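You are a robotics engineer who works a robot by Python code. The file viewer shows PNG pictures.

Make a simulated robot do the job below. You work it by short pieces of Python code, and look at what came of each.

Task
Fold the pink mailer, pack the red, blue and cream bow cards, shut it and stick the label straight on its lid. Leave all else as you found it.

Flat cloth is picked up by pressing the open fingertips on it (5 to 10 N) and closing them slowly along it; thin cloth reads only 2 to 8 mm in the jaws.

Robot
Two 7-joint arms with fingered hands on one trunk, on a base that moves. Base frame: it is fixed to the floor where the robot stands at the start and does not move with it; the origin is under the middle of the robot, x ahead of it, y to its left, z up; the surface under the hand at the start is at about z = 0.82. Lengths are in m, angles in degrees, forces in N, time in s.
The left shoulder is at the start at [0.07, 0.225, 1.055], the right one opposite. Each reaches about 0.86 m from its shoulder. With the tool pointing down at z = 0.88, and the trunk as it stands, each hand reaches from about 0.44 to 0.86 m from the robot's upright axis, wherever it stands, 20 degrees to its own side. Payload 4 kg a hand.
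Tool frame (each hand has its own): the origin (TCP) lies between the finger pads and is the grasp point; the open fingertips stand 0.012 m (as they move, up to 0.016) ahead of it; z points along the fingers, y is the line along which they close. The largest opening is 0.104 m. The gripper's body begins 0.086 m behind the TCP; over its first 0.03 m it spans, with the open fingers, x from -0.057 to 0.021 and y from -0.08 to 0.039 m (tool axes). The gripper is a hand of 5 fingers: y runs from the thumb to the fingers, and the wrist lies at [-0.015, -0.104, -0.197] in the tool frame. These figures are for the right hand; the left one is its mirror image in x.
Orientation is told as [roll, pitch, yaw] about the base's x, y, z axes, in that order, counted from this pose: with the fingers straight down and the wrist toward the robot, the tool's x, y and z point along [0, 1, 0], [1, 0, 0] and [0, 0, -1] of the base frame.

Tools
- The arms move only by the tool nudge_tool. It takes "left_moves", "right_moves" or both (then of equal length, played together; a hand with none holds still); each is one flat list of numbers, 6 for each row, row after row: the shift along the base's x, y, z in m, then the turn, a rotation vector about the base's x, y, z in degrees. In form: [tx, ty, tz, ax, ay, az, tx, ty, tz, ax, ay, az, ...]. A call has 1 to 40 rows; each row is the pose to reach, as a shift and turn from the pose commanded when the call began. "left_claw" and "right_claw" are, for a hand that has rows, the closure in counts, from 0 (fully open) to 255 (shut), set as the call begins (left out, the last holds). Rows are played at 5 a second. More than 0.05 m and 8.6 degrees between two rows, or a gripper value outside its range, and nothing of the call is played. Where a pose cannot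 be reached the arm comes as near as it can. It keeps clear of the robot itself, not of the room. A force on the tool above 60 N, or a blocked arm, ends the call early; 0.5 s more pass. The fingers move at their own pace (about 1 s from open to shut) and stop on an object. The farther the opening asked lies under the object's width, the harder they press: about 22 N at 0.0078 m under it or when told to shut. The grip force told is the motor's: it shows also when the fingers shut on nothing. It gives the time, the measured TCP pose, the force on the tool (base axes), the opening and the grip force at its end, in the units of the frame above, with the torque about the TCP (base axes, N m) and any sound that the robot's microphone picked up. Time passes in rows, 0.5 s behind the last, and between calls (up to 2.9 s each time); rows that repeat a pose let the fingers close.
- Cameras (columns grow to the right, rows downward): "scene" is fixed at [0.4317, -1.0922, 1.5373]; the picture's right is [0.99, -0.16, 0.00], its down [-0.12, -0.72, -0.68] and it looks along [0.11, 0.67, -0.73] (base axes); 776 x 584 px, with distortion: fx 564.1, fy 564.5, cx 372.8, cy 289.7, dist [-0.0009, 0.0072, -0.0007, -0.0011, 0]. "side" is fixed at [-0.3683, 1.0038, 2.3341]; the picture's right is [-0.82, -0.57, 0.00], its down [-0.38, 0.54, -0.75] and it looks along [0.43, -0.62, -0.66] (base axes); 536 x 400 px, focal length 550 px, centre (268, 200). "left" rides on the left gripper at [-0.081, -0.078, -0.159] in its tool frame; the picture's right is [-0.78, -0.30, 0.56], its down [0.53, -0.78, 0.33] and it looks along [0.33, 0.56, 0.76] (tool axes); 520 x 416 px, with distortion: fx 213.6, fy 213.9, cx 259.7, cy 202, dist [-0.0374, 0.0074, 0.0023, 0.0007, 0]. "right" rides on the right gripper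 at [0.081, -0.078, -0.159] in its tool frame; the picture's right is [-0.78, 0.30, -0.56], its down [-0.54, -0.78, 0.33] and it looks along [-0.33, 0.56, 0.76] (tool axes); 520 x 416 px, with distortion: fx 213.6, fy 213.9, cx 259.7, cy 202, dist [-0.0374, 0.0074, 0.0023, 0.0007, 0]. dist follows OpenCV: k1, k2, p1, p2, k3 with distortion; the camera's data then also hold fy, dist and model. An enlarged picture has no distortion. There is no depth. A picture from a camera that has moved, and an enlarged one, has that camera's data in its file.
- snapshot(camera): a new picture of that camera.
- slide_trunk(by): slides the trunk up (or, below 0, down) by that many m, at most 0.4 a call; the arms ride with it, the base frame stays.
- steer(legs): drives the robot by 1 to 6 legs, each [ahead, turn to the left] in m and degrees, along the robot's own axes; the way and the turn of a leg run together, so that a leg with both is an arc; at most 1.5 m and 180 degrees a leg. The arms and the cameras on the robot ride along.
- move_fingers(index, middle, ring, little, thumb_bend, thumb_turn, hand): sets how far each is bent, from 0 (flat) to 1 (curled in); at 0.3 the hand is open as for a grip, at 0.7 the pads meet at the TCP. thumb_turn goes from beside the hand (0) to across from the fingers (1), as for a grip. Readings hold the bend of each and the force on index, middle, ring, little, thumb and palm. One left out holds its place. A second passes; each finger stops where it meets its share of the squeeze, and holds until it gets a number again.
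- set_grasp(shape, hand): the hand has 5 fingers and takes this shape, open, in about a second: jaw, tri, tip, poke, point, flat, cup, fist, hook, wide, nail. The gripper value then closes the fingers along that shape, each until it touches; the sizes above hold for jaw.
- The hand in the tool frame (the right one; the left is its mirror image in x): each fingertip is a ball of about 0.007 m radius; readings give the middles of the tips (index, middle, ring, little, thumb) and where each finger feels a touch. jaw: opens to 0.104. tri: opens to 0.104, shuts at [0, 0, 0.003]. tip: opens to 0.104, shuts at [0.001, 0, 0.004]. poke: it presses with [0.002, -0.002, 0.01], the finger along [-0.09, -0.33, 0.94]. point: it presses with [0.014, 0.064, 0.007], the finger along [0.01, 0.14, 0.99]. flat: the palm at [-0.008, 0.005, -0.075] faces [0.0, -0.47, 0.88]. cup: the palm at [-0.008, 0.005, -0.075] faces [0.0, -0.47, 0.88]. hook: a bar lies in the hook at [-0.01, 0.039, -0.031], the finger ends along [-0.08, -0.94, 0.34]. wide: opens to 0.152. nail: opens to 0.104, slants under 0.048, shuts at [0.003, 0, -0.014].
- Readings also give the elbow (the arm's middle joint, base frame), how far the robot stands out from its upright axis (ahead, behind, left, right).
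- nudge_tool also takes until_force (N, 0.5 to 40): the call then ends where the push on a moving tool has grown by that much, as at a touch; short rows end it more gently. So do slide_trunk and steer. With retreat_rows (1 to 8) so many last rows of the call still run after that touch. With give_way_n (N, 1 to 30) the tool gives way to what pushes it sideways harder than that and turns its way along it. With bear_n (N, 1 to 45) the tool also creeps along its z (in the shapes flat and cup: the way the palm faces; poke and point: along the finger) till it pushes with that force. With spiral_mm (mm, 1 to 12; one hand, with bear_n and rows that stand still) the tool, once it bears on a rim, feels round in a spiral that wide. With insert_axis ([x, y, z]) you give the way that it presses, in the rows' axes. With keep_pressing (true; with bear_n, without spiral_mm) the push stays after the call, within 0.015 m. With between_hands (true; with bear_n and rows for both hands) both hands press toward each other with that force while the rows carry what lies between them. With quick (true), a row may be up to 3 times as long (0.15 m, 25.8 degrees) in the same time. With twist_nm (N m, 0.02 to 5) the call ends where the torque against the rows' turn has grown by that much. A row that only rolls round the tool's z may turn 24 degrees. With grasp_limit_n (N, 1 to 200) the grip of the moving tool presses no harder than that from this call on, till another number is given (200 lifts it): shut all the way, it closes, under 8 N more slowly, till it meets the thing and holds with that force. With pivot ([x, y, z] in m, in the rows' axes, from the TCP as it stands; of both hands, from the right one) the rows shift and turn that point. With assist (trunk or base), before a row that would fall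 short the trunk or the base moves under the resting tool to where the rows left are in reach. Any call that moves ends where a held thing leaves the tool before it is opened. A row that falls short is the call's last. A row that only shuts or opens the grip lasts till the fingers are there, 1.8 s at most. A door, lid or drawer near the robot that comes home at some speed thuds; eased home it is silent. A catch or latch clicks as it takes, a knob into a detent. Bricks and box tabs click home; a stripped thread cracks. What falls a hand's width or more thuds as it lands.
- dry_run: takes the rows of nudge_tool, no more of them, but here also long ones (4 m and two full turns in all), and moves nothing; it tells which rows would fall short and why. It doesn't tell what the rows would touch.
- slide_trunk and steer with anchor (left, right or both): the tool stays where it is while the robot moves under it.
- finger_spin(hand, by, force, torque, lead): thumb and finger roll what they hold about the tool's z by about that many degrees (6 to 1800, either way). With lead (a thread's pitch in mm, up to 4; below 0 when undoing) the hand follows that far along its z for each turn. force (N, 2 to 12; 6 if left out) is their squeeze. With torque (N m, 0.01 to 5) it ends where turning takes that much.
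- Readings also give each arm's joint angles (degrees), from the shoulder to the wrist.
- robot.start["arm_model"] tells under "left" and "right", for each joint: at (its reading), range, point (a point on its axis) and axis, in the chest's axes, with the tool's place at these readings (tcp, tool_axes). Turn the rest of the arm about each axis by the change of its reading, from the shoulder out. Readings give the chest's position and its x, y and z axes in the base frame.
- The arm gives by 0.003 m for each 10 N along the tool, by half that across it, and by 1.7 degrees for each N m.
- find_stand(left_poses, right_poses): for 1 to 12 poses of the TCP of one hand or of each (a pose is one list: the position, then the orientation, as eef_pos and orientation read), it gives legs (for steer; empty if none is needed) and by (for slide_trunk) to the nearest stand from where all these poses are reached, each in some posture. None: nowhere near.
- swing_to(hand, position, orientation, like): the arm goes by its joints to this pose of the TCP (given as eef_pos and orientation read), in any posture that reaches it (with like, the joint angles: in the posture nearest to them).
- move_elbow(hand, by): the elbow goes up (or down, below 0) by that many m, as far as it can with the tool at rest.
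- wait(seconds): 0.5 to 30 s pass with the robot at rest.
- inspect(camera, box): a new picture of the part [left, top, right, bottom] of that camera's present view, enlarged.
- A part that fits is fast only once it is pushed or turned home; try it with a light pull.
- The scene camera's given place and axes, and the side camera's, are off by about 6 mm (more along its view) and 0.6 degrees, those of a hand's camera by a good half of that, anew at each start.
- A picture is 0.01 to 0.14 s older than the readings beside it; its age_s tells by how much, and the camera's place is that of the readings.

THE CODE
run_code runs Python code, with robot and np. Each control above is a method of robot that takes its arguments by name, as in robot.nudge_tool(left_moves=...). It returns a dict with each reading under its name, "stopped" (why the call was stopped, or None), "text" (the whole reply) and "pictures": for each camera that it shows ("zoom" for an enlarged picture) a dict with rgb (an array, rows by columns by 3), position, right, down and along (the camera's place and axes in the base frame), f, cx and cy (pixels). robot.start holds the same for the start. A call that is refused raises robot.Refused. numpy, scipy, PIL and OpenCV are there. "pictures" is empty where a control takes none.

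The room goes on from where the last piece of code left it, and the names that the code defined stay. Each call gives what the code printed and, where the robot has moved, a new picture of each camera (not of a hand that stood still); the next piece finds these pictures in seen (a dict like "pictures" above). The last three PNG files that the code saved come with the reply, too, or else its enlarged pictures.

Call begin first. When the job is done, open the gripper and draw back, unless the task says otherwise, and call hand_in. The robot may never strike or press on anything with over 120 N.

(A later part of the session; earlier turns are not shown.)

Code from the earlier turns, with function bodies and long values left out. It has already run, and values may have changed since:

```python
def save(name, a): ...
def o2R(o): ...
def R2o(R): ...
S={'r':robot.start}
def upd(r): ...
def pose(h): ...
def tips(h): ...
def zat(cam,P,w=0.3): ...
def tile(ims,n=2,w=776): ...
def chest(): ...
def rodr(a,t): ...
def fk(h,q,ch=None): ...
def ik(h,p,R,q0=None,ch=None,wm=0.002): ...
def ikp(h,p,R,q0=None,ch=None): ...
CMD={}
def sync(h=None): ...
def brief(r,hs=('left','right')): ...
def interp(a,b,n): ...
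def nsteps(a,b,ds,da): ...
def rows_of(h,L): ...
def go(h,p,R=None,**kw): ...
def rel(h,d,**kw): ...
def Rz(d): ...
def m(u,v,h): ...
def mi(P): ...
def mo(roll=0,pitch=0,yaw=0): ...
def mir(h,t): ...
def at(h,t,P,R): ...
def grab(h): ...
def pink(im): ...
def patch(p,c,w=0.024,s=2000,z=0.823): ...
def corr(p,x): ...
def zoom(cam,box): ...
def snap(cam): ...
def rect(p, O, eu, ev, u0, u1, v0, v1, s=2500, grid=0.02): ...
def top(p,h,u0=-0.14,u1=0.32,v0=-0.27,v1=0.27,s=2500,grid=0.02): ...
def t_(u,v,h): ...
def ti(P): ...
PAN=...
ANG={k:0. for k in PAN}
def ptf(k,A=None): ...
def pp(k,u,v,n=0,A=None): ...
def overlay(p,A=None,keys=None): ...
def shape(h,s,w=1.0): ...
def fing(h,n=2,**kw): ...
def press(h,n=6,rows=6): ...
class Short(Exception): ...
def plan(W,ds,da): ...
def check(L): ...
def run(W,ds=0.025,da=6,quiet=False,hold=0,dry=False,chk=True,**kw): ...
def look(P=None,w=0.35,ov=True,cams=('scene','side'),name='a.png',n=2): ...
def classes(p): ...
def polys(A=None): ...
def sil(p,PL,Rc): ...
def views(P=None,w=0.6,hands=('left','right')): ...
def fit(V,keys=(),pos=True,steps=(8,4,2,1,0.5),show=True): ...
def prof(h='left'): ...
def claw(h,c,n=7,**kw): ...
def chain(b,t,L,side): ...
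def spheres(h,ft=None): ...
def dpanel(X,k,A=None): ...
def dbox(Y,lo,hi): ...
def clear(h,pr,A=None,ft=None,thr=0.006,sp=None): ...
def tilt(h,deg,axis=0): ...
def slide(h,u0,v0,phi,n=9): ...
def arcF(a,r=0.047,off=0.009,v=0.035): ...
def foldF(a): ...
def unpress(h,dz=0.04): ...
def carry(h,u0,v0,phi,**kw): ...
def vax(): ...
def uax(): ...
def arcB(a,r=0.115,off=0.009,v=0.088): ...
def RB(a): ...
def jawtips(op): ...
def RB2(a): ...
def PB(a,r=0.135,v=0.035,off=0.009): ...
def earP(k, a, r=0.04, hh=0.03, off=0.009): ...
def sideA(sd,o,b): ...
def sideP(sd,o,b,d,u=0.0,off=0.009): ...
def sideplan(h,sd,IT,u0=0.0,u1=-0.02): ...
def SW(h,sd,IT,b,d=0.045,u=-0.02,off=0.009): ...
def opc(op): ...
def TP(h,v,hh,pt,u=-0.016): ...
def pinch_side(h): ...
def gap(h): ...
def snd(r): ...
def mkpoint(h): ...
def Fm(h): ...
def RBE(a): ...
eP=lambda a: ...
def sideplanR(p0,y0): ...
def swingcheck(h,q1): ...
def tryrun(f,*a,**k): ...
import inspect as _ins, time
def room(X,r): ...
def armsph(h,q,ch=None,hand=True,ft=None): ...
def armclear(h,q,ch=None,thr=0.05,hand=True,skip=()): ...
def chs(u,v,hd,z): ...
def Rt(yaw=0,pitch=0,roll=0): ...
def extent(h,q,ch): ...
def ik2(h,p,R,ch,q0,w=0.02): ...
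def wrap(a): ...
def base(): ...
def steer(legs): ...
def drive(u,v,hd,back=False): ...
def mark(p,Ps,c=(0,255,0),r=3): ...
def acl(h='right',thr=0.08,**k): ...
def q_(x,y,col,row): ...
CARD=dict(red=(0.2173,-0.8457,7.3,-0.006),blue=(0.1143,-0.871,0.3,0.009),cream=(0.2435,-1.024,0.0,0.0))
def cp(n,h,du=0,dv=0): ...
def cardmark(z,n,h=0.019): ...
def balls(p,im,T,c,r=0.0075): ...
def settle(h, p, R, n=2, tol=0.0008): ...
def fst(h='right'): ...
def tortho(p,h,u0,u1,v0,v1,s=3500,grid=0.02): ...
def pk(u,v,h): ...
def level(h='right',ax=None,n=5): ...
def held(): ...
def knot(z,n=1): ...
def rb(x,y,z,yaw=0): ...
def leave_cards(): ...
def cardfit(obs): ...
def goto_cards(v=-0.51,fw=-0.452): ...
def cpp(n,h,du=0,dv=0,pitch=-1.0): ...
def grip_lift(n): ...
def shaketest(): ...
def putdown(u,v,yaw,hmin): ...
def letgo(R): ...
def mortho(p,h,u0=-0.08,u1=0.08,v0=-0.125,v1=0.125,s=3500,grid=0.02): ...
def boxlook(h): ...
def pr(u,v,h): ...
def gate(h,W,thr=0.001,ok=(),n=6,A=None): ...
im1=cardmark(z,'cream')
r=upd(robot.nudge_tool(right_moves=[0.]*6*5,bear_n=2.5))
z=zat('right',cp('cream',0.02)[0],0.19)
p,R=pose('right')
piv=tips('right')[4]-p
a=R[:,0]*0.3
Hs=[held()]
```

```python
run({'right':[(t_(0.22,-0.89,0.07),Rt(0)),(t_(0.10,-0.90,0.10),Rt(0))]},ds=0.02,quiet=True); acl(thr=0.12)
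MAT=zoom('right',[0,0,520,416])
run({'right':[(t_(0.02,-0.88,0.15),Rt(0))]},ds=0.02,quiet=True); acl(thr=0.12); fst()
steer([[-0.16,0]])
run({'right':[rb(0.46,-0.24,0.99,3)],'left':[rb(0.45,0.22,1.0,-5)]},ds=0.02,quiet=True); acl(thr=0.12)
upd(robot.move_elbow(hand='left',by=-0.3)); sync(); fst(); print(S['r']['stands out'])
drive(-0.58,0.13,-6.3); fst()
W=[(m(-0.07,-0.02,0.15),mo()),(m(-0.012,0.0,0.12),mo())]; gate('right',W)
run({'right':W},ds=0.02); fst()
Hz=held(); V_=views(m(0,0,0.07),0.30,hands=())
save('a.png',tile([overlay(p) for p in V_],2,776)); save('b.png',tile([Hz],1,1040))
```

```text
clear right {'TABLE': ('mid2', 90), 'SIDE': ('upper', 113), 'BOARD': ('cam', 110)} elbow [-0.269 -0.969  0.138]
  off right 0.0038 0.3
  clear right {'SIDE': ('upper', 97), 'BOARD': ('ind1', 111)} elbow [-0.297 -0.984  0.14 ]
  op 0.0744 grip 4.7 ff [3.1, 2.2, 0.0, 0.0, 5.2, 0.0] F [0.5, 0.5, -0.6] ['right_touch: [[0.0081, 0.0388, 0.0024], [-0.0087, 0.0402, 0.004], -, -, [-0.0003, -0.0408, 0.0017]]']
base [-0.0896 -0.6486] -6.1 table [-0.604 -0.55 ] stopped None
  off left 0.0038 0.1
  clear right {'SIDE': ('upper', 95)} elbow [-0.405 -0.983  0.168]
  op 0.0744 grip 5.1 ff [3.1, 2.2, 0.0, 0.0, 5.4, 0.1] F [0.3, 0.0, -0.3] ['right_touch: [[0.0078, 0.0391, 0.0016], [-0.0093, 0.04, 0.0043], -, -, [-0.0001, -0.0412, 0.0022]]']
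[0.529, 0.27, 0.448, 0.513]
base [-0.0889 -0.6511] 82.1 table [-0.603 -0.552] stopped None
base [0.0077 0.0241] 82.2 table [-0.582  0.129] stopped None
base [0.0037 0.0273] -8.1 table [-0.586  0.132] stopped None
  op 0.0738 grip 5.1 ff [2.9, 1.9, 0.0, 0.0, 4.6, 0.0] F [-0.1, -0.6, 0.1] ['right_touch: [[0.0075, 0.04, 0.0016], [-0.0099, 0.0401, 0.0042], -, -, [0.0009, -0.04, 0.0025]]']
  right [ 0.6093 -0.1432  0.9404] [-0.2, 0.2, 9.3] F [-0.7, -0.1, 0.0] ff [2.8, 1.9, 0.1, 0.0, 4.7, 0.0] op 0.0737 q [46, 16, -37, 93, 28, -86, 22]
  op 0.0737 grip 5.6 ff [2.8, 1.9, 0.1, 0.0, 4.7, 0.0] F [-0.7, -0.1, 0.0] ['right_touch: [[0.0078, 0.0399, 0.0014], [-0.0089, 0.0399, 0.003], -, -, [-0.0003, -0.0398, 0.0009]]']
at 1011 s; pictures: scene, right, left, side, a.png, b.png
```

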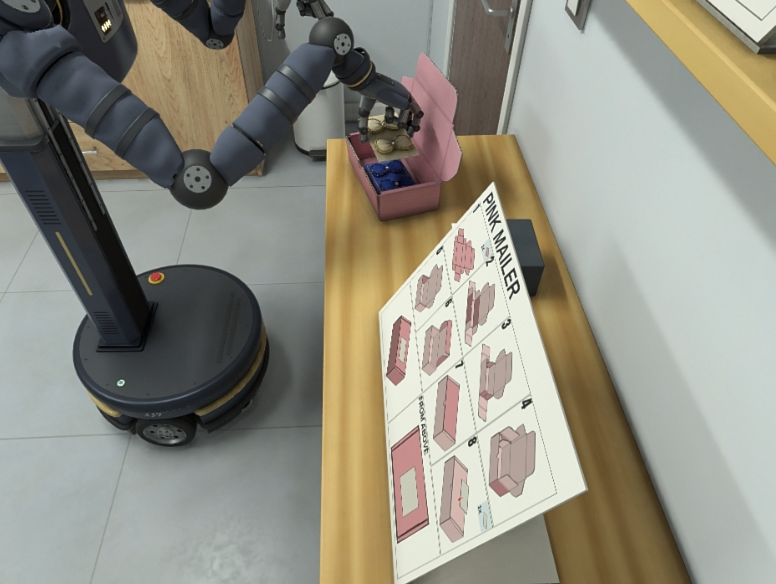

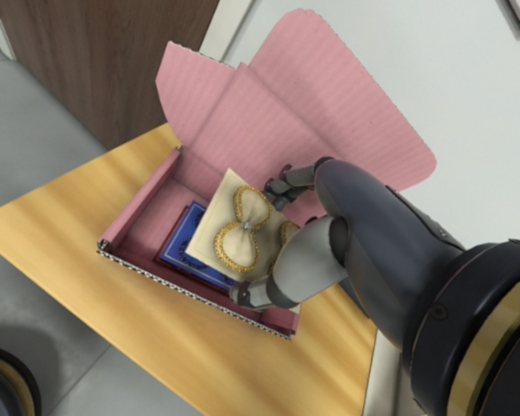

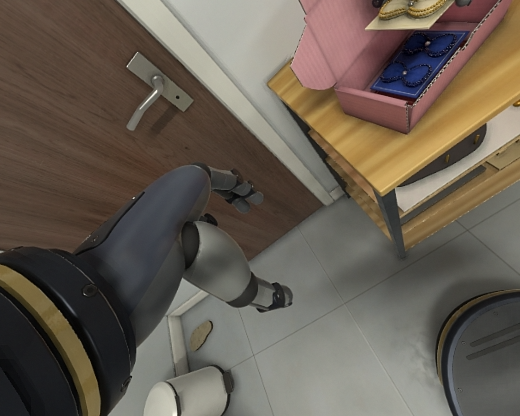

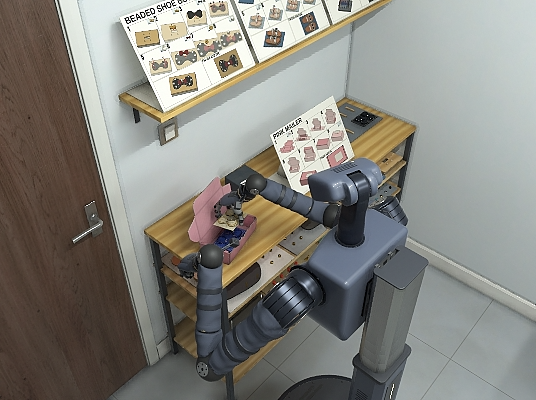

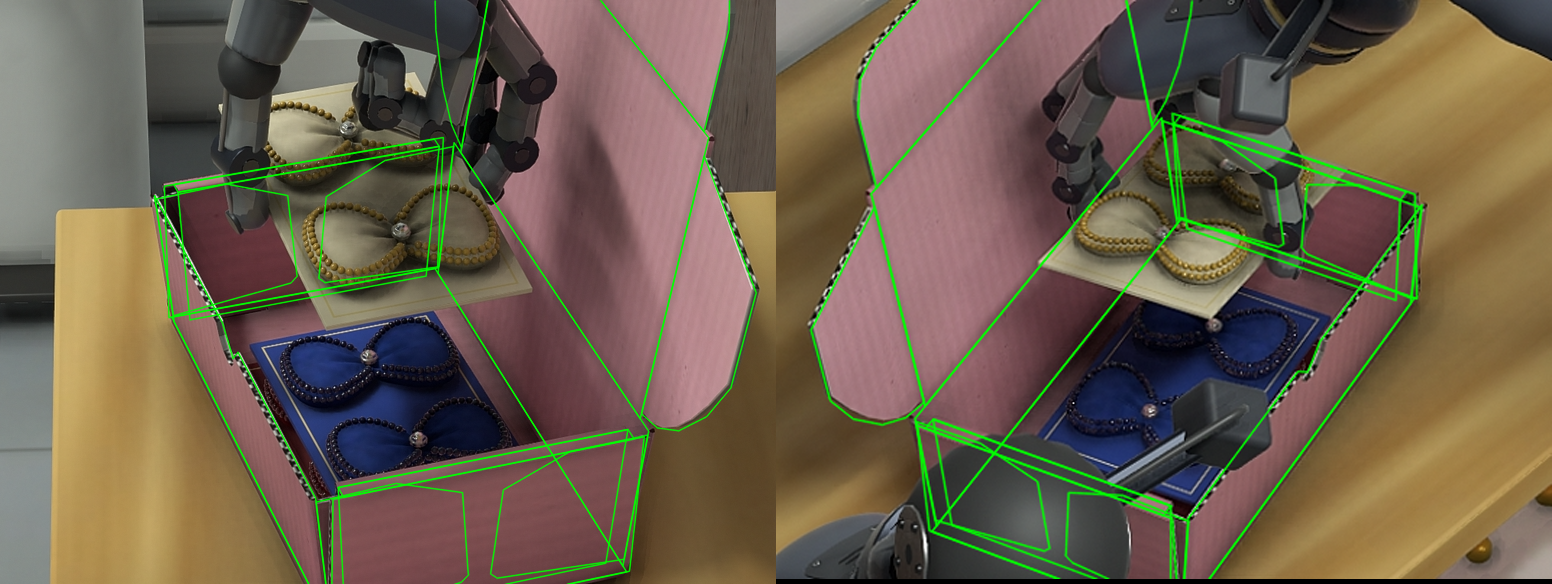

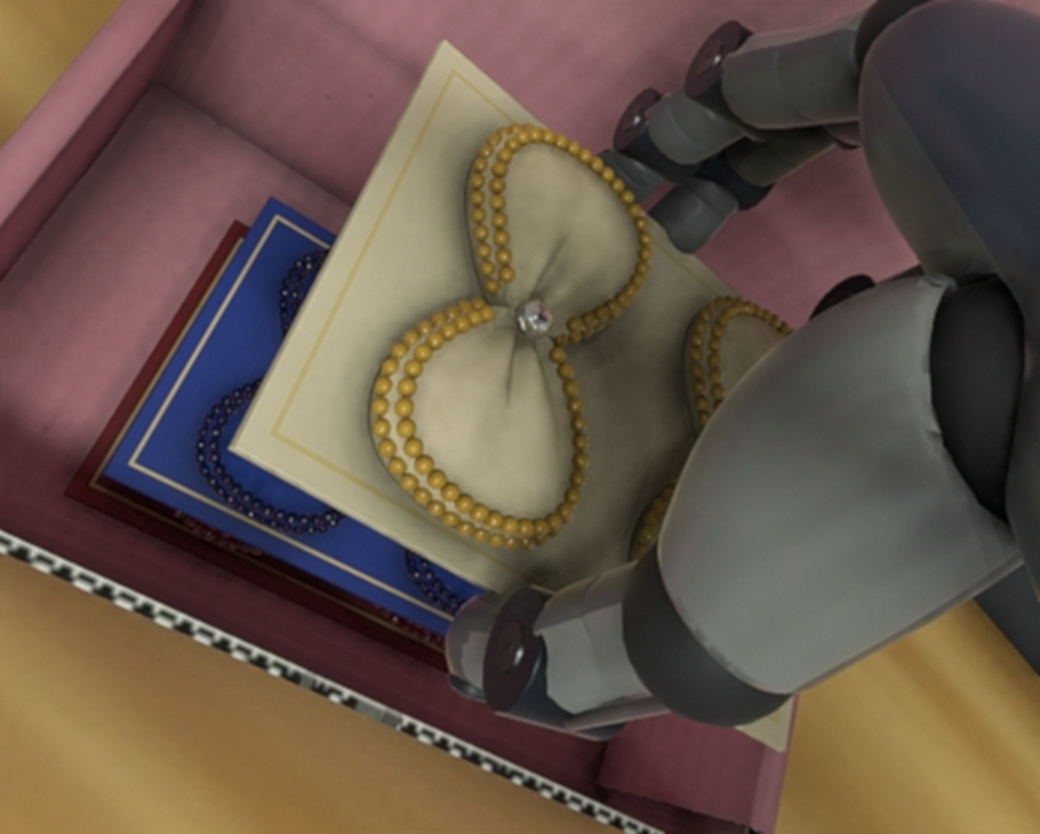

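```python
c,Rc=cardfit([(Hz,'BL',(222,19)),(Hz,'FL',(114,225)),(Hz,'FR',(392,374)),(Hz,'kL',(267,158)),(V_[0],'FR',(327,326)),(V_[0],'BR',(532,289)),(V_[0],'kR',(401,230))])
R=putdown(-0.003,0.003,0,0.043)
if S['r']['right_opening']>0.071:
    r=claw('right',opc(0.0835),8); fst(); brief(r,['right']); Ha=held()
    r=claw('right',opc(0.076),6); fst(); sync()
    p=CMD['right'][0]
    tryrun(run,{'right':[(p+[0,0,0.02],R)]},ds=0.005); fst()
    Hb=held(); V_=views(m(0,0,0.04),0.26,hands=())
    save('a.png',tile([Ha,Hb]+[overlay(x) for x in V_],2,700))
```

```text
centre [-11.6  -5.8 119.3] rpy [9.  0.7 1.4] res 1.9
   BL [ 27.  57. 129.]
   FL [-53.  55. 130.]
   FR [-50. -69. 110.]
   BR [ 30. -67. 109.]
  settled [-0.7 -1.4  0.1]
  right [ 0.6165 -0.1406  0.8635] [0.4, 0.0, 8.7] F [0.7, -0.2, -0.8] ff [2.8, 1.9, 0.1, 0.0, 4.7, 0.1] op 0.0737 q [40, 16, -38, 87, 24, -75, 21]
  op 0.0737 grip 5.2 ff [2.8, 1.9, 0.1, 0.0, 4.7, 0.1] F [0.7, -0.2, -0.8] ['right_touch: [[0.0084, 0.0409, 0.0019], [-0.0084, 0.04, 0.0031], -, -, [0.0, -0.0397, 0.001]]']
[-3.7  1.9 43.5]
  op 0.0838 grip 0.1 ff [0.1, 0.0, 0.1, 0.0, 0.0, 0.1] F [-0.6, -0.1, 0.2] []
  right [ 0.6165 -0.1404  0.8638] [0.4, 0.0, 8.7] F [0.22, -0.01, 0.15] ff [0.1, 0.0, 0.1, 0.0, 0.0, 0.1] op 0.0838 q [40, 16, -38, 87, 24, -75, 21]
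  op 0.0774 grip 0.1 ff [0.0, 0.1, 0.1, 0.1, 0.0, 0.0] F [0.2, -0.2, -0.1] []
  right [ 0.6163 -0.1387  0.8853] [-0.2, -0.2, 9.1] F [0.6, 0.4, 0.5] ff [0.0, 0.0, 0.1, 0.0, 0.1, 0.0] op 0.0774 q [42, 16, -38, 88, 24, -78, 21]
  op 0.0774 grip 0.1 ff [0.0, 0.0, 0.1, 0.0, 0.1, 0.0] F [0.6, 0.4, 0.5] []
at 1022 s; pictures: scene, right, side, a.png
```

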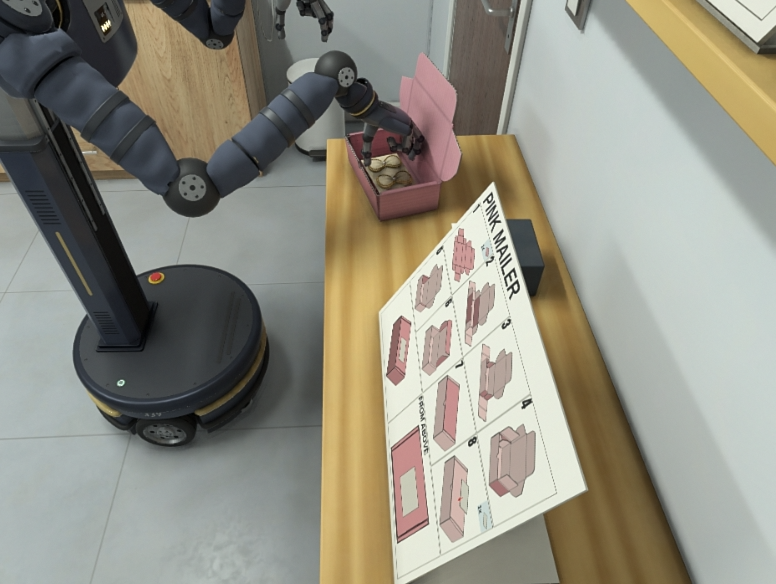

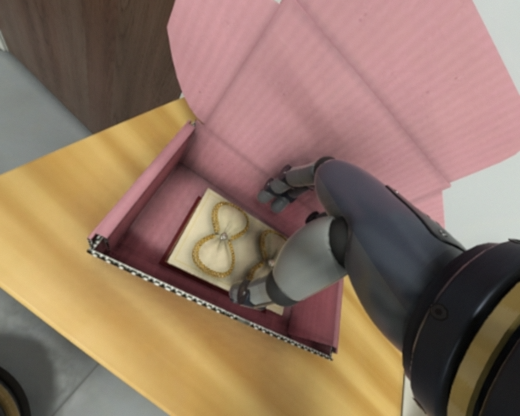

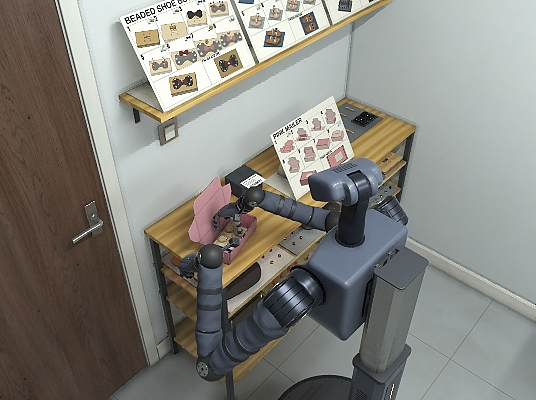

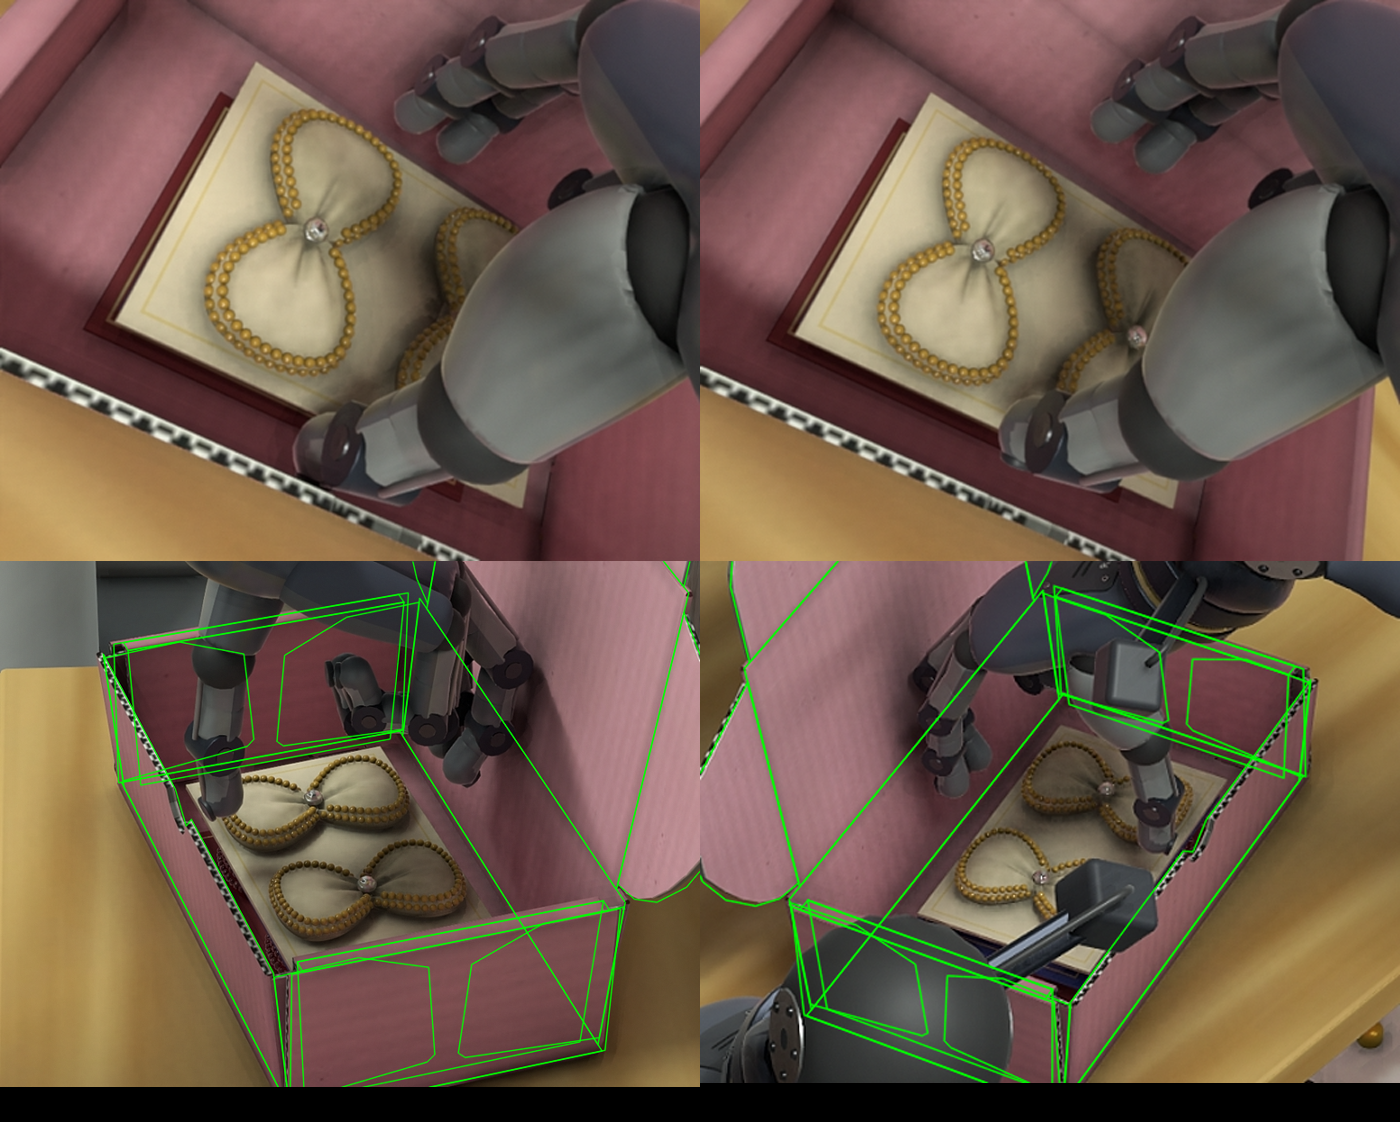

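```python
claw('right',opc(0.04),6); sync()
tryrun(run,{'right':[(m(-0.015,0,0.10),mo()),(m(-0.04,-0.07,0.12),mo())]},ds=0.015,quiet=True)
zs=boxlook(0.030); import shutil; shutil.copy('a.png','b.png')
go('right',m(-0.14,-0.09,0.15),mo(),quiet=True)
V_=views(m(0.01,0,0.10),0.44,hands=('right','left'))
fit(V_,keys=('B','lid','tuck'),pos=True,steps=(2,1,0.5))
for k in PAN: print(k,PAN[k])
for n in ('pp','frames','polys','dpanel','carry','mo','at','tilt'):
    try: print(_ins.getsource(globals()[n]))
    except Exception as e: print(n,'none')
```

```text
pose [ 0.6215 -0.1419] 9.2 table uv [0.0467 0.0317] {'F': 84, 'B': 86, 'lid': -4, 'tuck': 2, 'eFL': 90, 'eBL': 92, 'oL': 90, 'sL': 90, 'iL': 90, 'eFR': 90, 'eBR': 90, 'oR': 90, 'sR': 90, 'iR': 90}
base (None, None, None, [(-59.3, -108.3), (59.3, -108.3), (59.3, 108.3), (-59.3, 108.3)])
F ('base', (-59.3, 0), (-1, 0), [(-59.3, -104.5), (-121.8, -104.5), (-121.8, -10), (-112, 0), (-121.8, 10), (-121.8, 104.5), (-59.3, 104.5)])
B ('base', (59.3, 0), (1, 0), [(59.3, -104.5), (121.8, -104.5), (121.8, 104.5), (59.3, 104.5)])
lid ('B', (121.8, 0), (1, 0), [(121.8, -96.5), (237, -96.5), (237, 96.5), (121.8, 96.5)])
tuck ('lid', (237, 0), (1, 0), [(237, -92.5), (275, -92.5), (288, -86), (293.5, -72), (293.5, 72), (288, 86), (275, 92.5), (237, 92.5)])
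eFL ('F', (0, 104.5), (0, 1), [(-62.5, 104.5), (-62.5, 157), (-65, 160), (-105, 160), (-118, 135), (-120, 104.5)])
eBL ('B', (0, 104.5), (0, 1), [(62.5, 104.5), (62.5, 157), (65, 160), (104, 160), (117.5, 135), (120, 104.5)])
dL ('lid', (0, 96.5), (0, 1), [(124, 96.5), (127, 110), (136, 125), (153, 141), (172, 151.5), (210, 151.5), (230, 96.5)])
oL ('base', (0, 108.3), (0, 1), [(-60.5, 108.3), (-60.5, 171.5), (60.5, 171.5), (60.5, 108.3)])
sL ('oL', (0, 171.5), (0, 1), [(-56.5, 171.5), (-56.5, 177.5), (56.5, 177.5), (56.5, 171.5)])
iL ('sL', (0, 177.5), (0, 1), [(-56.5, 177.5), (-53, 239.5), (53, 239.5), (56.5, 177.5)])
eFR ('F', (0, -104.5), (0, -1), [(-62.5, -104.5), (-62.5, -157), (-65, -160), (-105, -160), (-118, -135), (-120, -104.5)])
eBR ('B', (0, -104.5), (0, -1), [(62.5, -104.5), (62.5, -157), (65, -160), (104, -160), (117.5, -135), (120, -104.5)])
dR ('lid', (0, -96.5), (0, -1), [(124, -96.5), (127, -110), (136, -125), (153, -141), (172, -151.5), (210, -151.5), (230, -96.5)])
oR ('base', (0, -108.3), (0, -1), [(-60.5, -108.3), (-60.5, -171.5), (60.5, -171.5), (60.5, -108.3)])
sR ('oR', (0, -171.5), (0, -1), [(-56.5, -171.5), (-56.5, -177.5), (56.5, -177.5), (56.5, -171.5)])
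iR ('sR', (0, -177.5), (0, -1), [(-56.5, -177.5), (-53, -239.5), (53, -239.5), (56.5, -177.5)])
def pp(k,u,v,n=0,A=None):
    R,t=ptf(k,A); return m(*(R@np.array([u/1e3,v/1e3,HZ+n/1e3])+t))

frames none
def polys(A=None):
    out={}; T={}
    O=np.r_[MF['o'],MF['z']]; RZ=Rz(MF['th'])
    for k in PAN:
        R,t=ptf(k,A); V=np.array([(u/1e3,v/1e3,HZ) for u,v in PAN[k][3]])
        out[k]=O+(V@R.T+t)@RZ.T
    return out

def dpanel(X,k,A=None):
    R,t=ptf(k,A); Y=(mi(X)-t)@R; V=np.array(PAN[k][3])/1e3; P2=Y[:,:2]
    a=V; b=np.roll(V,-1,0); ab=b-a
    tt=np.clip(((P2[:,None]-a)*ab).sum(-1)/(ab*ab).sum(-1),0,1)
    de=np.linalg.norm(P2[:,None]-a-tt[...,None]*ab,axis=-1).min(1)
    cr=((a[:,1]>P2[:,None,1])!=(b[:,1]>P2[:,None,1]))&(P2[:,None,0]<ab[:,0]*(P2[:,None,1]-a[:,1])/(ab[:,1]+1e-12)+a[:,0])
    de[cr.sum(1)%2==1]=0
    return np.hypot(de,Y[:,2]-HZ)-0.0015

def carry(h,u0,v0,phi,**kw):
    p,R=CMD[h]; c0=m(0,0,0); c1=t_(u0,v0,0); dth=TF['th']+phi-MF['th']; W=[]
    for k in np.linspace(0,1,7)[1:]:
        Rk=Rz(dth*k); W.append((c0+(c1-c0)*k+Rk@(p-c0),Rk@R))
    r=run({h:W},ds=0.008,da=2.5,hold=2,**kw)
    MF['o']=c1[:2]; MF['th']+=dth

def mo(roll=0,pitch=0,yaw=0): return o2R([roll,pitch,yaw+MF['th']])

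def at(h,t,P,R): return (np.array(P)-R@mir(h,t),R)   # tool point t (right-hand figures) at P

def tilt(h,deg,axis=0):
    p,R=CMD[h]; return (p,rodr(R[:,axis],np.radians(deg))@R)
at 1028 s; pictures: scene, right, side, b.png, a.png
```

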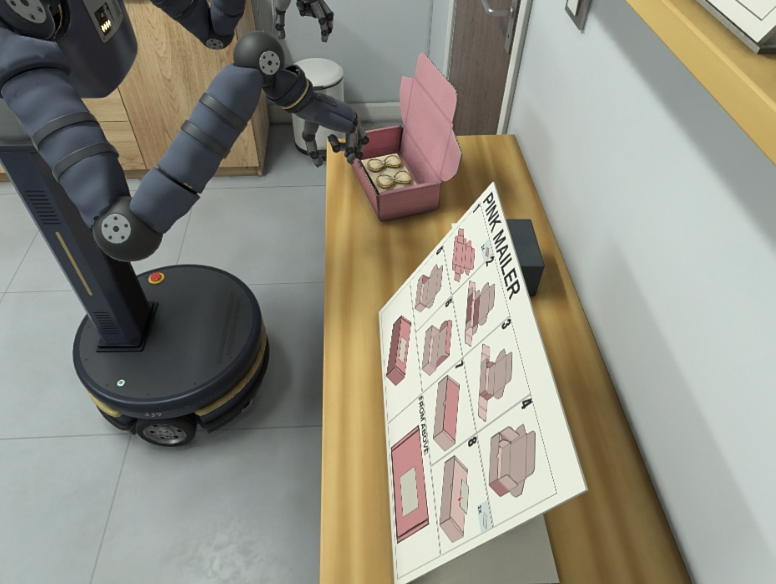

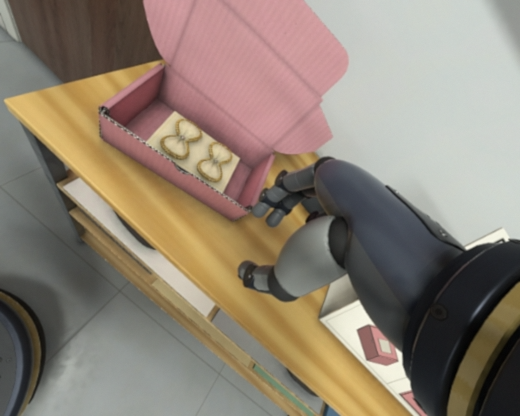

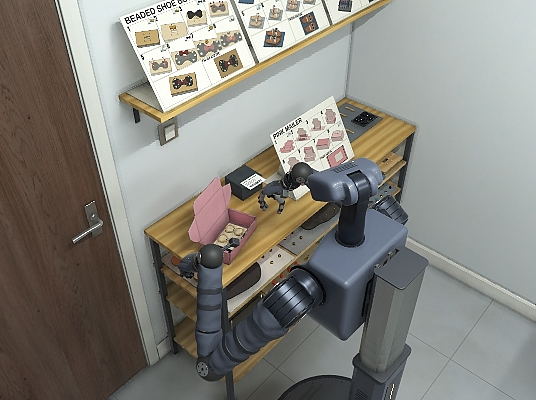

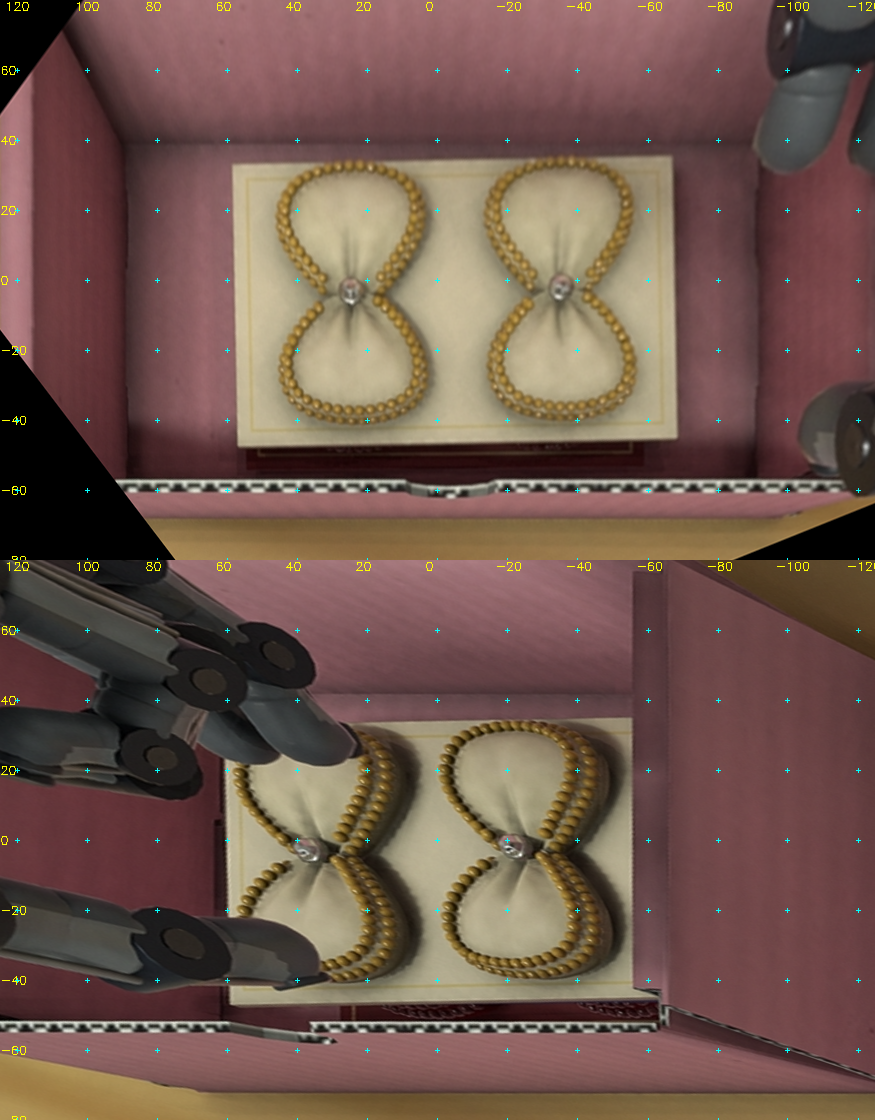

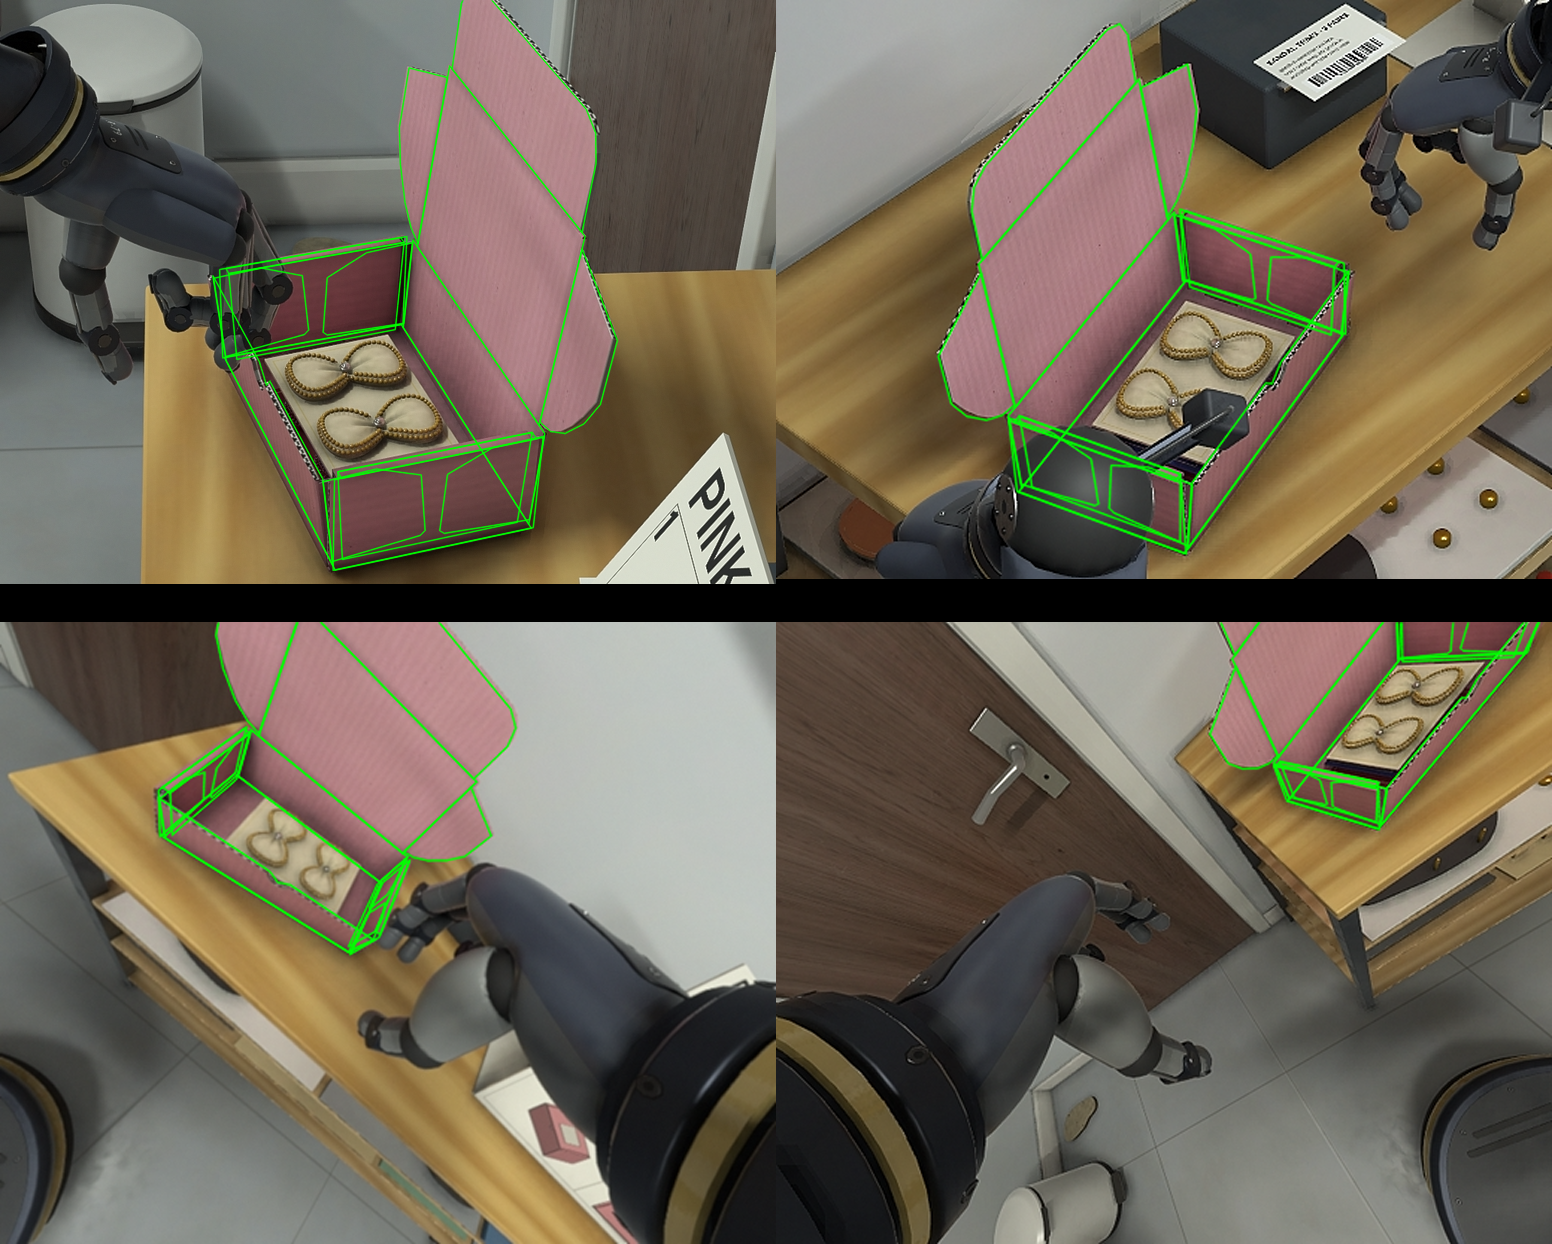

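```python
run({'right':[rb(0.45,-0.26,0.99,0)]},quiet=True)
upd(robot.move_elbow(hand='right',by=-0.3)); sync(); print(S['r']['stands out'])
T=ti(m(-0.61,0.03,0)); print(T)
drive(T[0],T[1],7.0)
shape('left','jaw',0); shape('right','jaw',0.5)
print(S['r']['chest position'],mi(np.array(S['r']['chest position'])))
```

```text
[0.519, 0.27, 0.449, 0.434]
[-0.5491 -0.1024  0.    ]
base [0.0055 0.0306] -86.8 table [-0.584  0.136] stopped None
base [ 0.0225 -0.2023] -86.3 table [-0.542 -0.094] stopped None
base [ 0.0206 -0.2002] 5.4 table [-0.544 -0.092] stopped None
[0.022, -0.2056, 1.2076] [-0.6019  0.033   0.3876]
at 1043 s; pictures: scene, right, left, side
```

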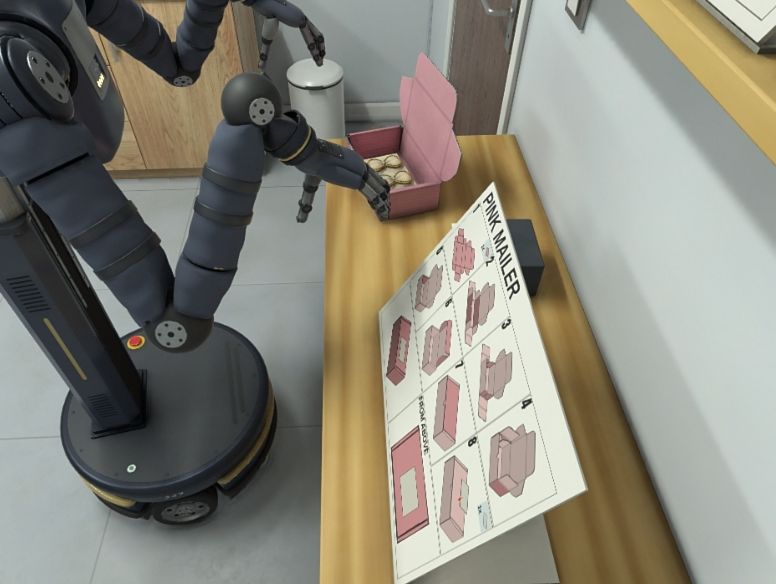

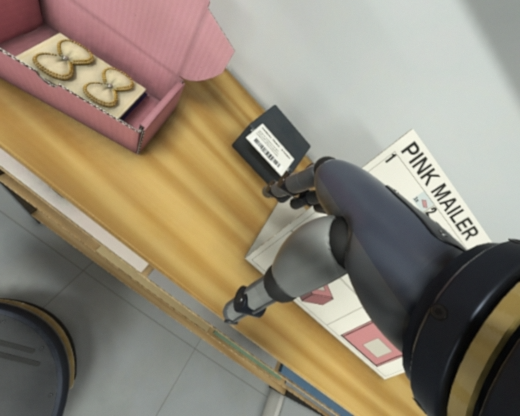

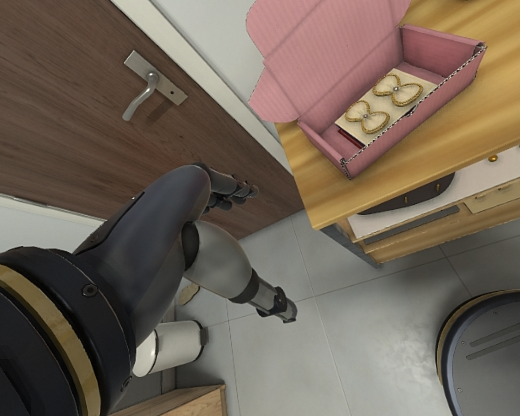

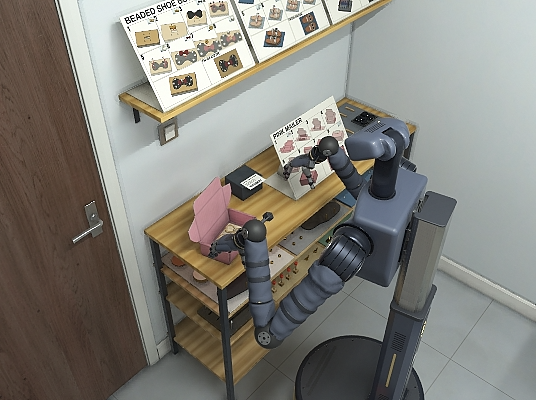

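```python
run({'right':[(m(-0.14,-0.14,0.20),mo())],'left':[(m(-0.14,0.24,0.18),mo())]},quiet=True)
shape('left','poke',1.0); claw('right',opc(0.04),8,grasp_limit_n=200); print(S['r']['left_fingertips'])
PKT=np.array([0.0024,-0.0015,0.0041])
def A_(**k): a=dict(ANG); a.update(k); return a
def flap_pose(h,phi,roll=65,w=43,ub=190,off=0.0,yaw=None):
    k,sg=('dL',1) if h=='left' else ('dR',-1)
    P=pp(k,ub,sg*(96.5+w),-8.3-off,A_(**{k:phi}))
    y=np.interp(phi,[0,60,130],[-10,0,20]) if yaw is None else yaw
    return at(h,PKT,P,mo(-sg*roll,0,sg*y))
def pinch_pose(h,v,ub=224,up=0,pitch=3):
    P=pp('lid',ub+up,v,0); return at(h,[0,0,0.0035],P,mo(0,pitch,0))
def handgap(pl,pr_,ftl=None,ftr=None):
    Cl,rl,Nl=spheres('left',ftl); Cr,rr,Nr=spheres('right',ftr)
    Xl=pl[0]+Cl@pl[1].T; Xr=pr_[0]+Cr@pr_[1].T
    D=np.linalg.norm(Xl[:,None]-Xr[None],axis=2)-rl[:,None]-rr[None]; i,j=np.unravel_index(D.argmin(),D.shape)
    return Nl[i],Nr[j],int(D[i,j]*1000)
PP=pinch_pose('right',10); print(mi(PP[0]),clear('right',PP,thr=0.015)); ikp('right',*PP); ikp('right',*pinch_pose('right',10,up=90))
for phi in (0,30,60,90,110,130):
    q=flap_pose('left',phi); print(phi,(mi(q[0])*1000).round(),clear('left',q,A=A_(dL=phi),thr=0.008),handgap(q,PP,None,jawtips(0.002))); ikp('left',*q)
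```

```text
off left 0.0033 0.3
[[-0.0024, 0.0008, 0.0036], [0.0089, -0.0048, -0.0469], [0.0253, -0.0067, -0.0552], [0.0361, -0.0082, -0.0617], [-0.0066, -0.0037, -0.0404]]
[0.0762 0.01   0.1693] {'tuck': ('lit0', 10.5)}
right q [ 82.   7. -79.  65.  51. -75.  55.] err 0.0000 0.0 margin 30 elbow [ 0.44 -0.41  1.16] wrist [ 0.6  -0.15  1.19]
right q [ 94.   5. -82.  59.  63. -77.  51.] err 0.0000 0.0 margin 28 elbow [ 0.44 -0.4   1.23] wrist [ 0.62 -0.15  1.28]
0 [ 82. 144. 131.] {'dL': ('ind2', 1.6)} ('ind2', 'ind2', 113)
left q [ 39.  19.  -6.  63.  81. -66.   7.] err 0.0000 0.0 margin 42 elbow [0.27 0.15 0.98] wrist [0.58 0.2  1.02]
30 [ 59. 142. 133.] {'dL': ('ind2', 1.4)} ('ind2', 'ind2', 113)
left q [ 31.  19.  -5.  76.  76. -62.  17.] err 0.0000 0.0 margin 42 elbow [0.24 0.15 0.95] wrist [0.54 0.19 1.02]
60 [ 40. 130. 136.] {'dL': ('ind2', 0.8)} ('ind2', 'ind2', 106)
left q [ 25.  19.  -5.  87.  69. -58.  26.] err 0.0000 0.0 margin 42 elbow [0.21 0.15 0.93] wrist [0.51 0.16 1.03]
90 [ 30. 110. 137.] {'dL': ('ind2', 0.1)} ('ind2', 'thumb2', 90)
left q [ 20.  19.  -9.  97.  55. -50.  43.] err 0.0000 0.0 margin 42 elbow [0.19 0.14 0.92] wrist [0.48 0.12 1.03]
110 [ 29.  95. 137.] {'dL': ('ind2', -0.5)} ('ind2', 'thumb2', 77)
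left q [ 18.  18. -13. 101.  43. -47.  55.] err 0.0000 0.0 margin 41 elbow [0.18 0.13 0.91] wrist [0.47 0.08 1.03]
130 [ 34.  80. 136.] {'dL': ('ind2', -1.0)} ('ind2', 'thumb2', 63)
left q [ 18.  16. -16. 103.  29. -45.  68.] err 0.0000 0.0 margin 39 elbow [0.18 0.12 0.91] wrist [0.46 0.05 1.03]
at 1050 s; pictures: scene, right, left, side
```

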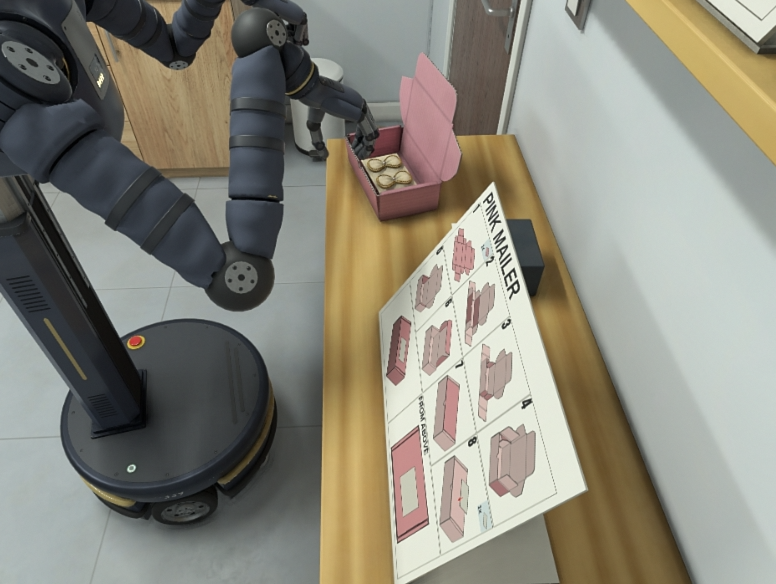

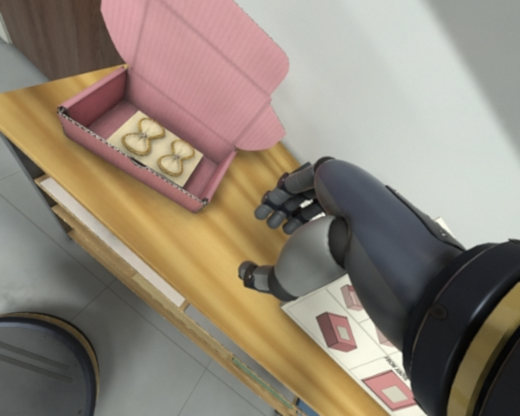

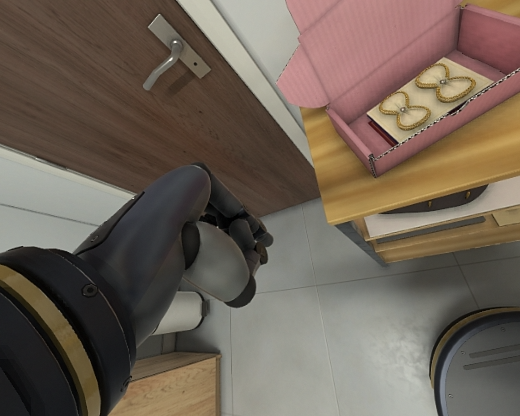

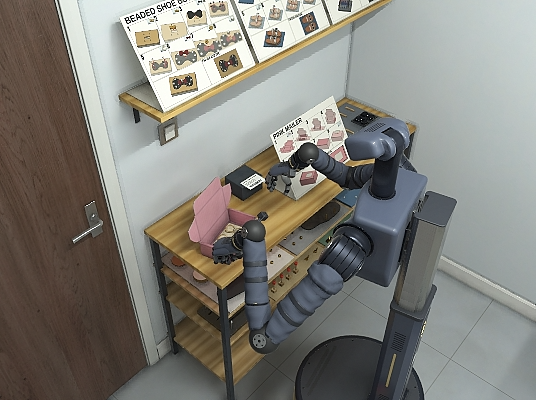

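```python
def do_pinch(h,v,pre):
    W=pre+[pinch_pose(h,v,up=95),pinch_pose(h,v,up=50)]
    gate(h,W,thr=0.004,n=10)
    run({h:W},ds=0.025); settle(h,*W[-1])
    W=[pinch_pose(h,v)]; gate(h,W,thr=0.003)
    r=run({h:W},ds=0.008,until_force=3,quiet=True)
    if r['stopped']: raise Short('touch')
    settle(h,*W[-1],n=1)
    r=claw(h,255,9,grasp_limit_n=20); fst(h); sync(h)
do_pinch('right',10,[(m(-0.08,-0.06,0.27),mo(0,3,0))])
V_=views(m(0.05,0,0.14),0.42,hands=('left',)); save('a.png',tile([overlay(p) for p in V_],2,700))
```

```text
right [ 0.7025 -0.1184  1.0371] [0.0, 2.9, 9.5] F [-0.1, 0.8, 0.4] ff [0.0, 0.1, 0.0, 0.0, 0.0, 0.0] op 0.0397 q [79, 3, -63, 62, 42, -84, 46]
  settled [-0.9 -0.   0.1]
  off right 0.004 0.2
  settled [-0.5  1.   0.2]
  op 0.0002 grip 19.4 ff [10.7, 5.0, 1.5, 0.4, 17.5, 0.1] F [-0.1, 0.6, -0.2] ['right_touch: [[0.0083, 0.002, 0.0037], [-0.0113, 0.0002, 0.0026], [-0.0271, -0.002, 0.0004], [-0.0416, -0.0026, -0.0128], [-0.0002, -0.0026, 0.0027]]']
at 1061 s; pictures: scene, right, side, a.png
```

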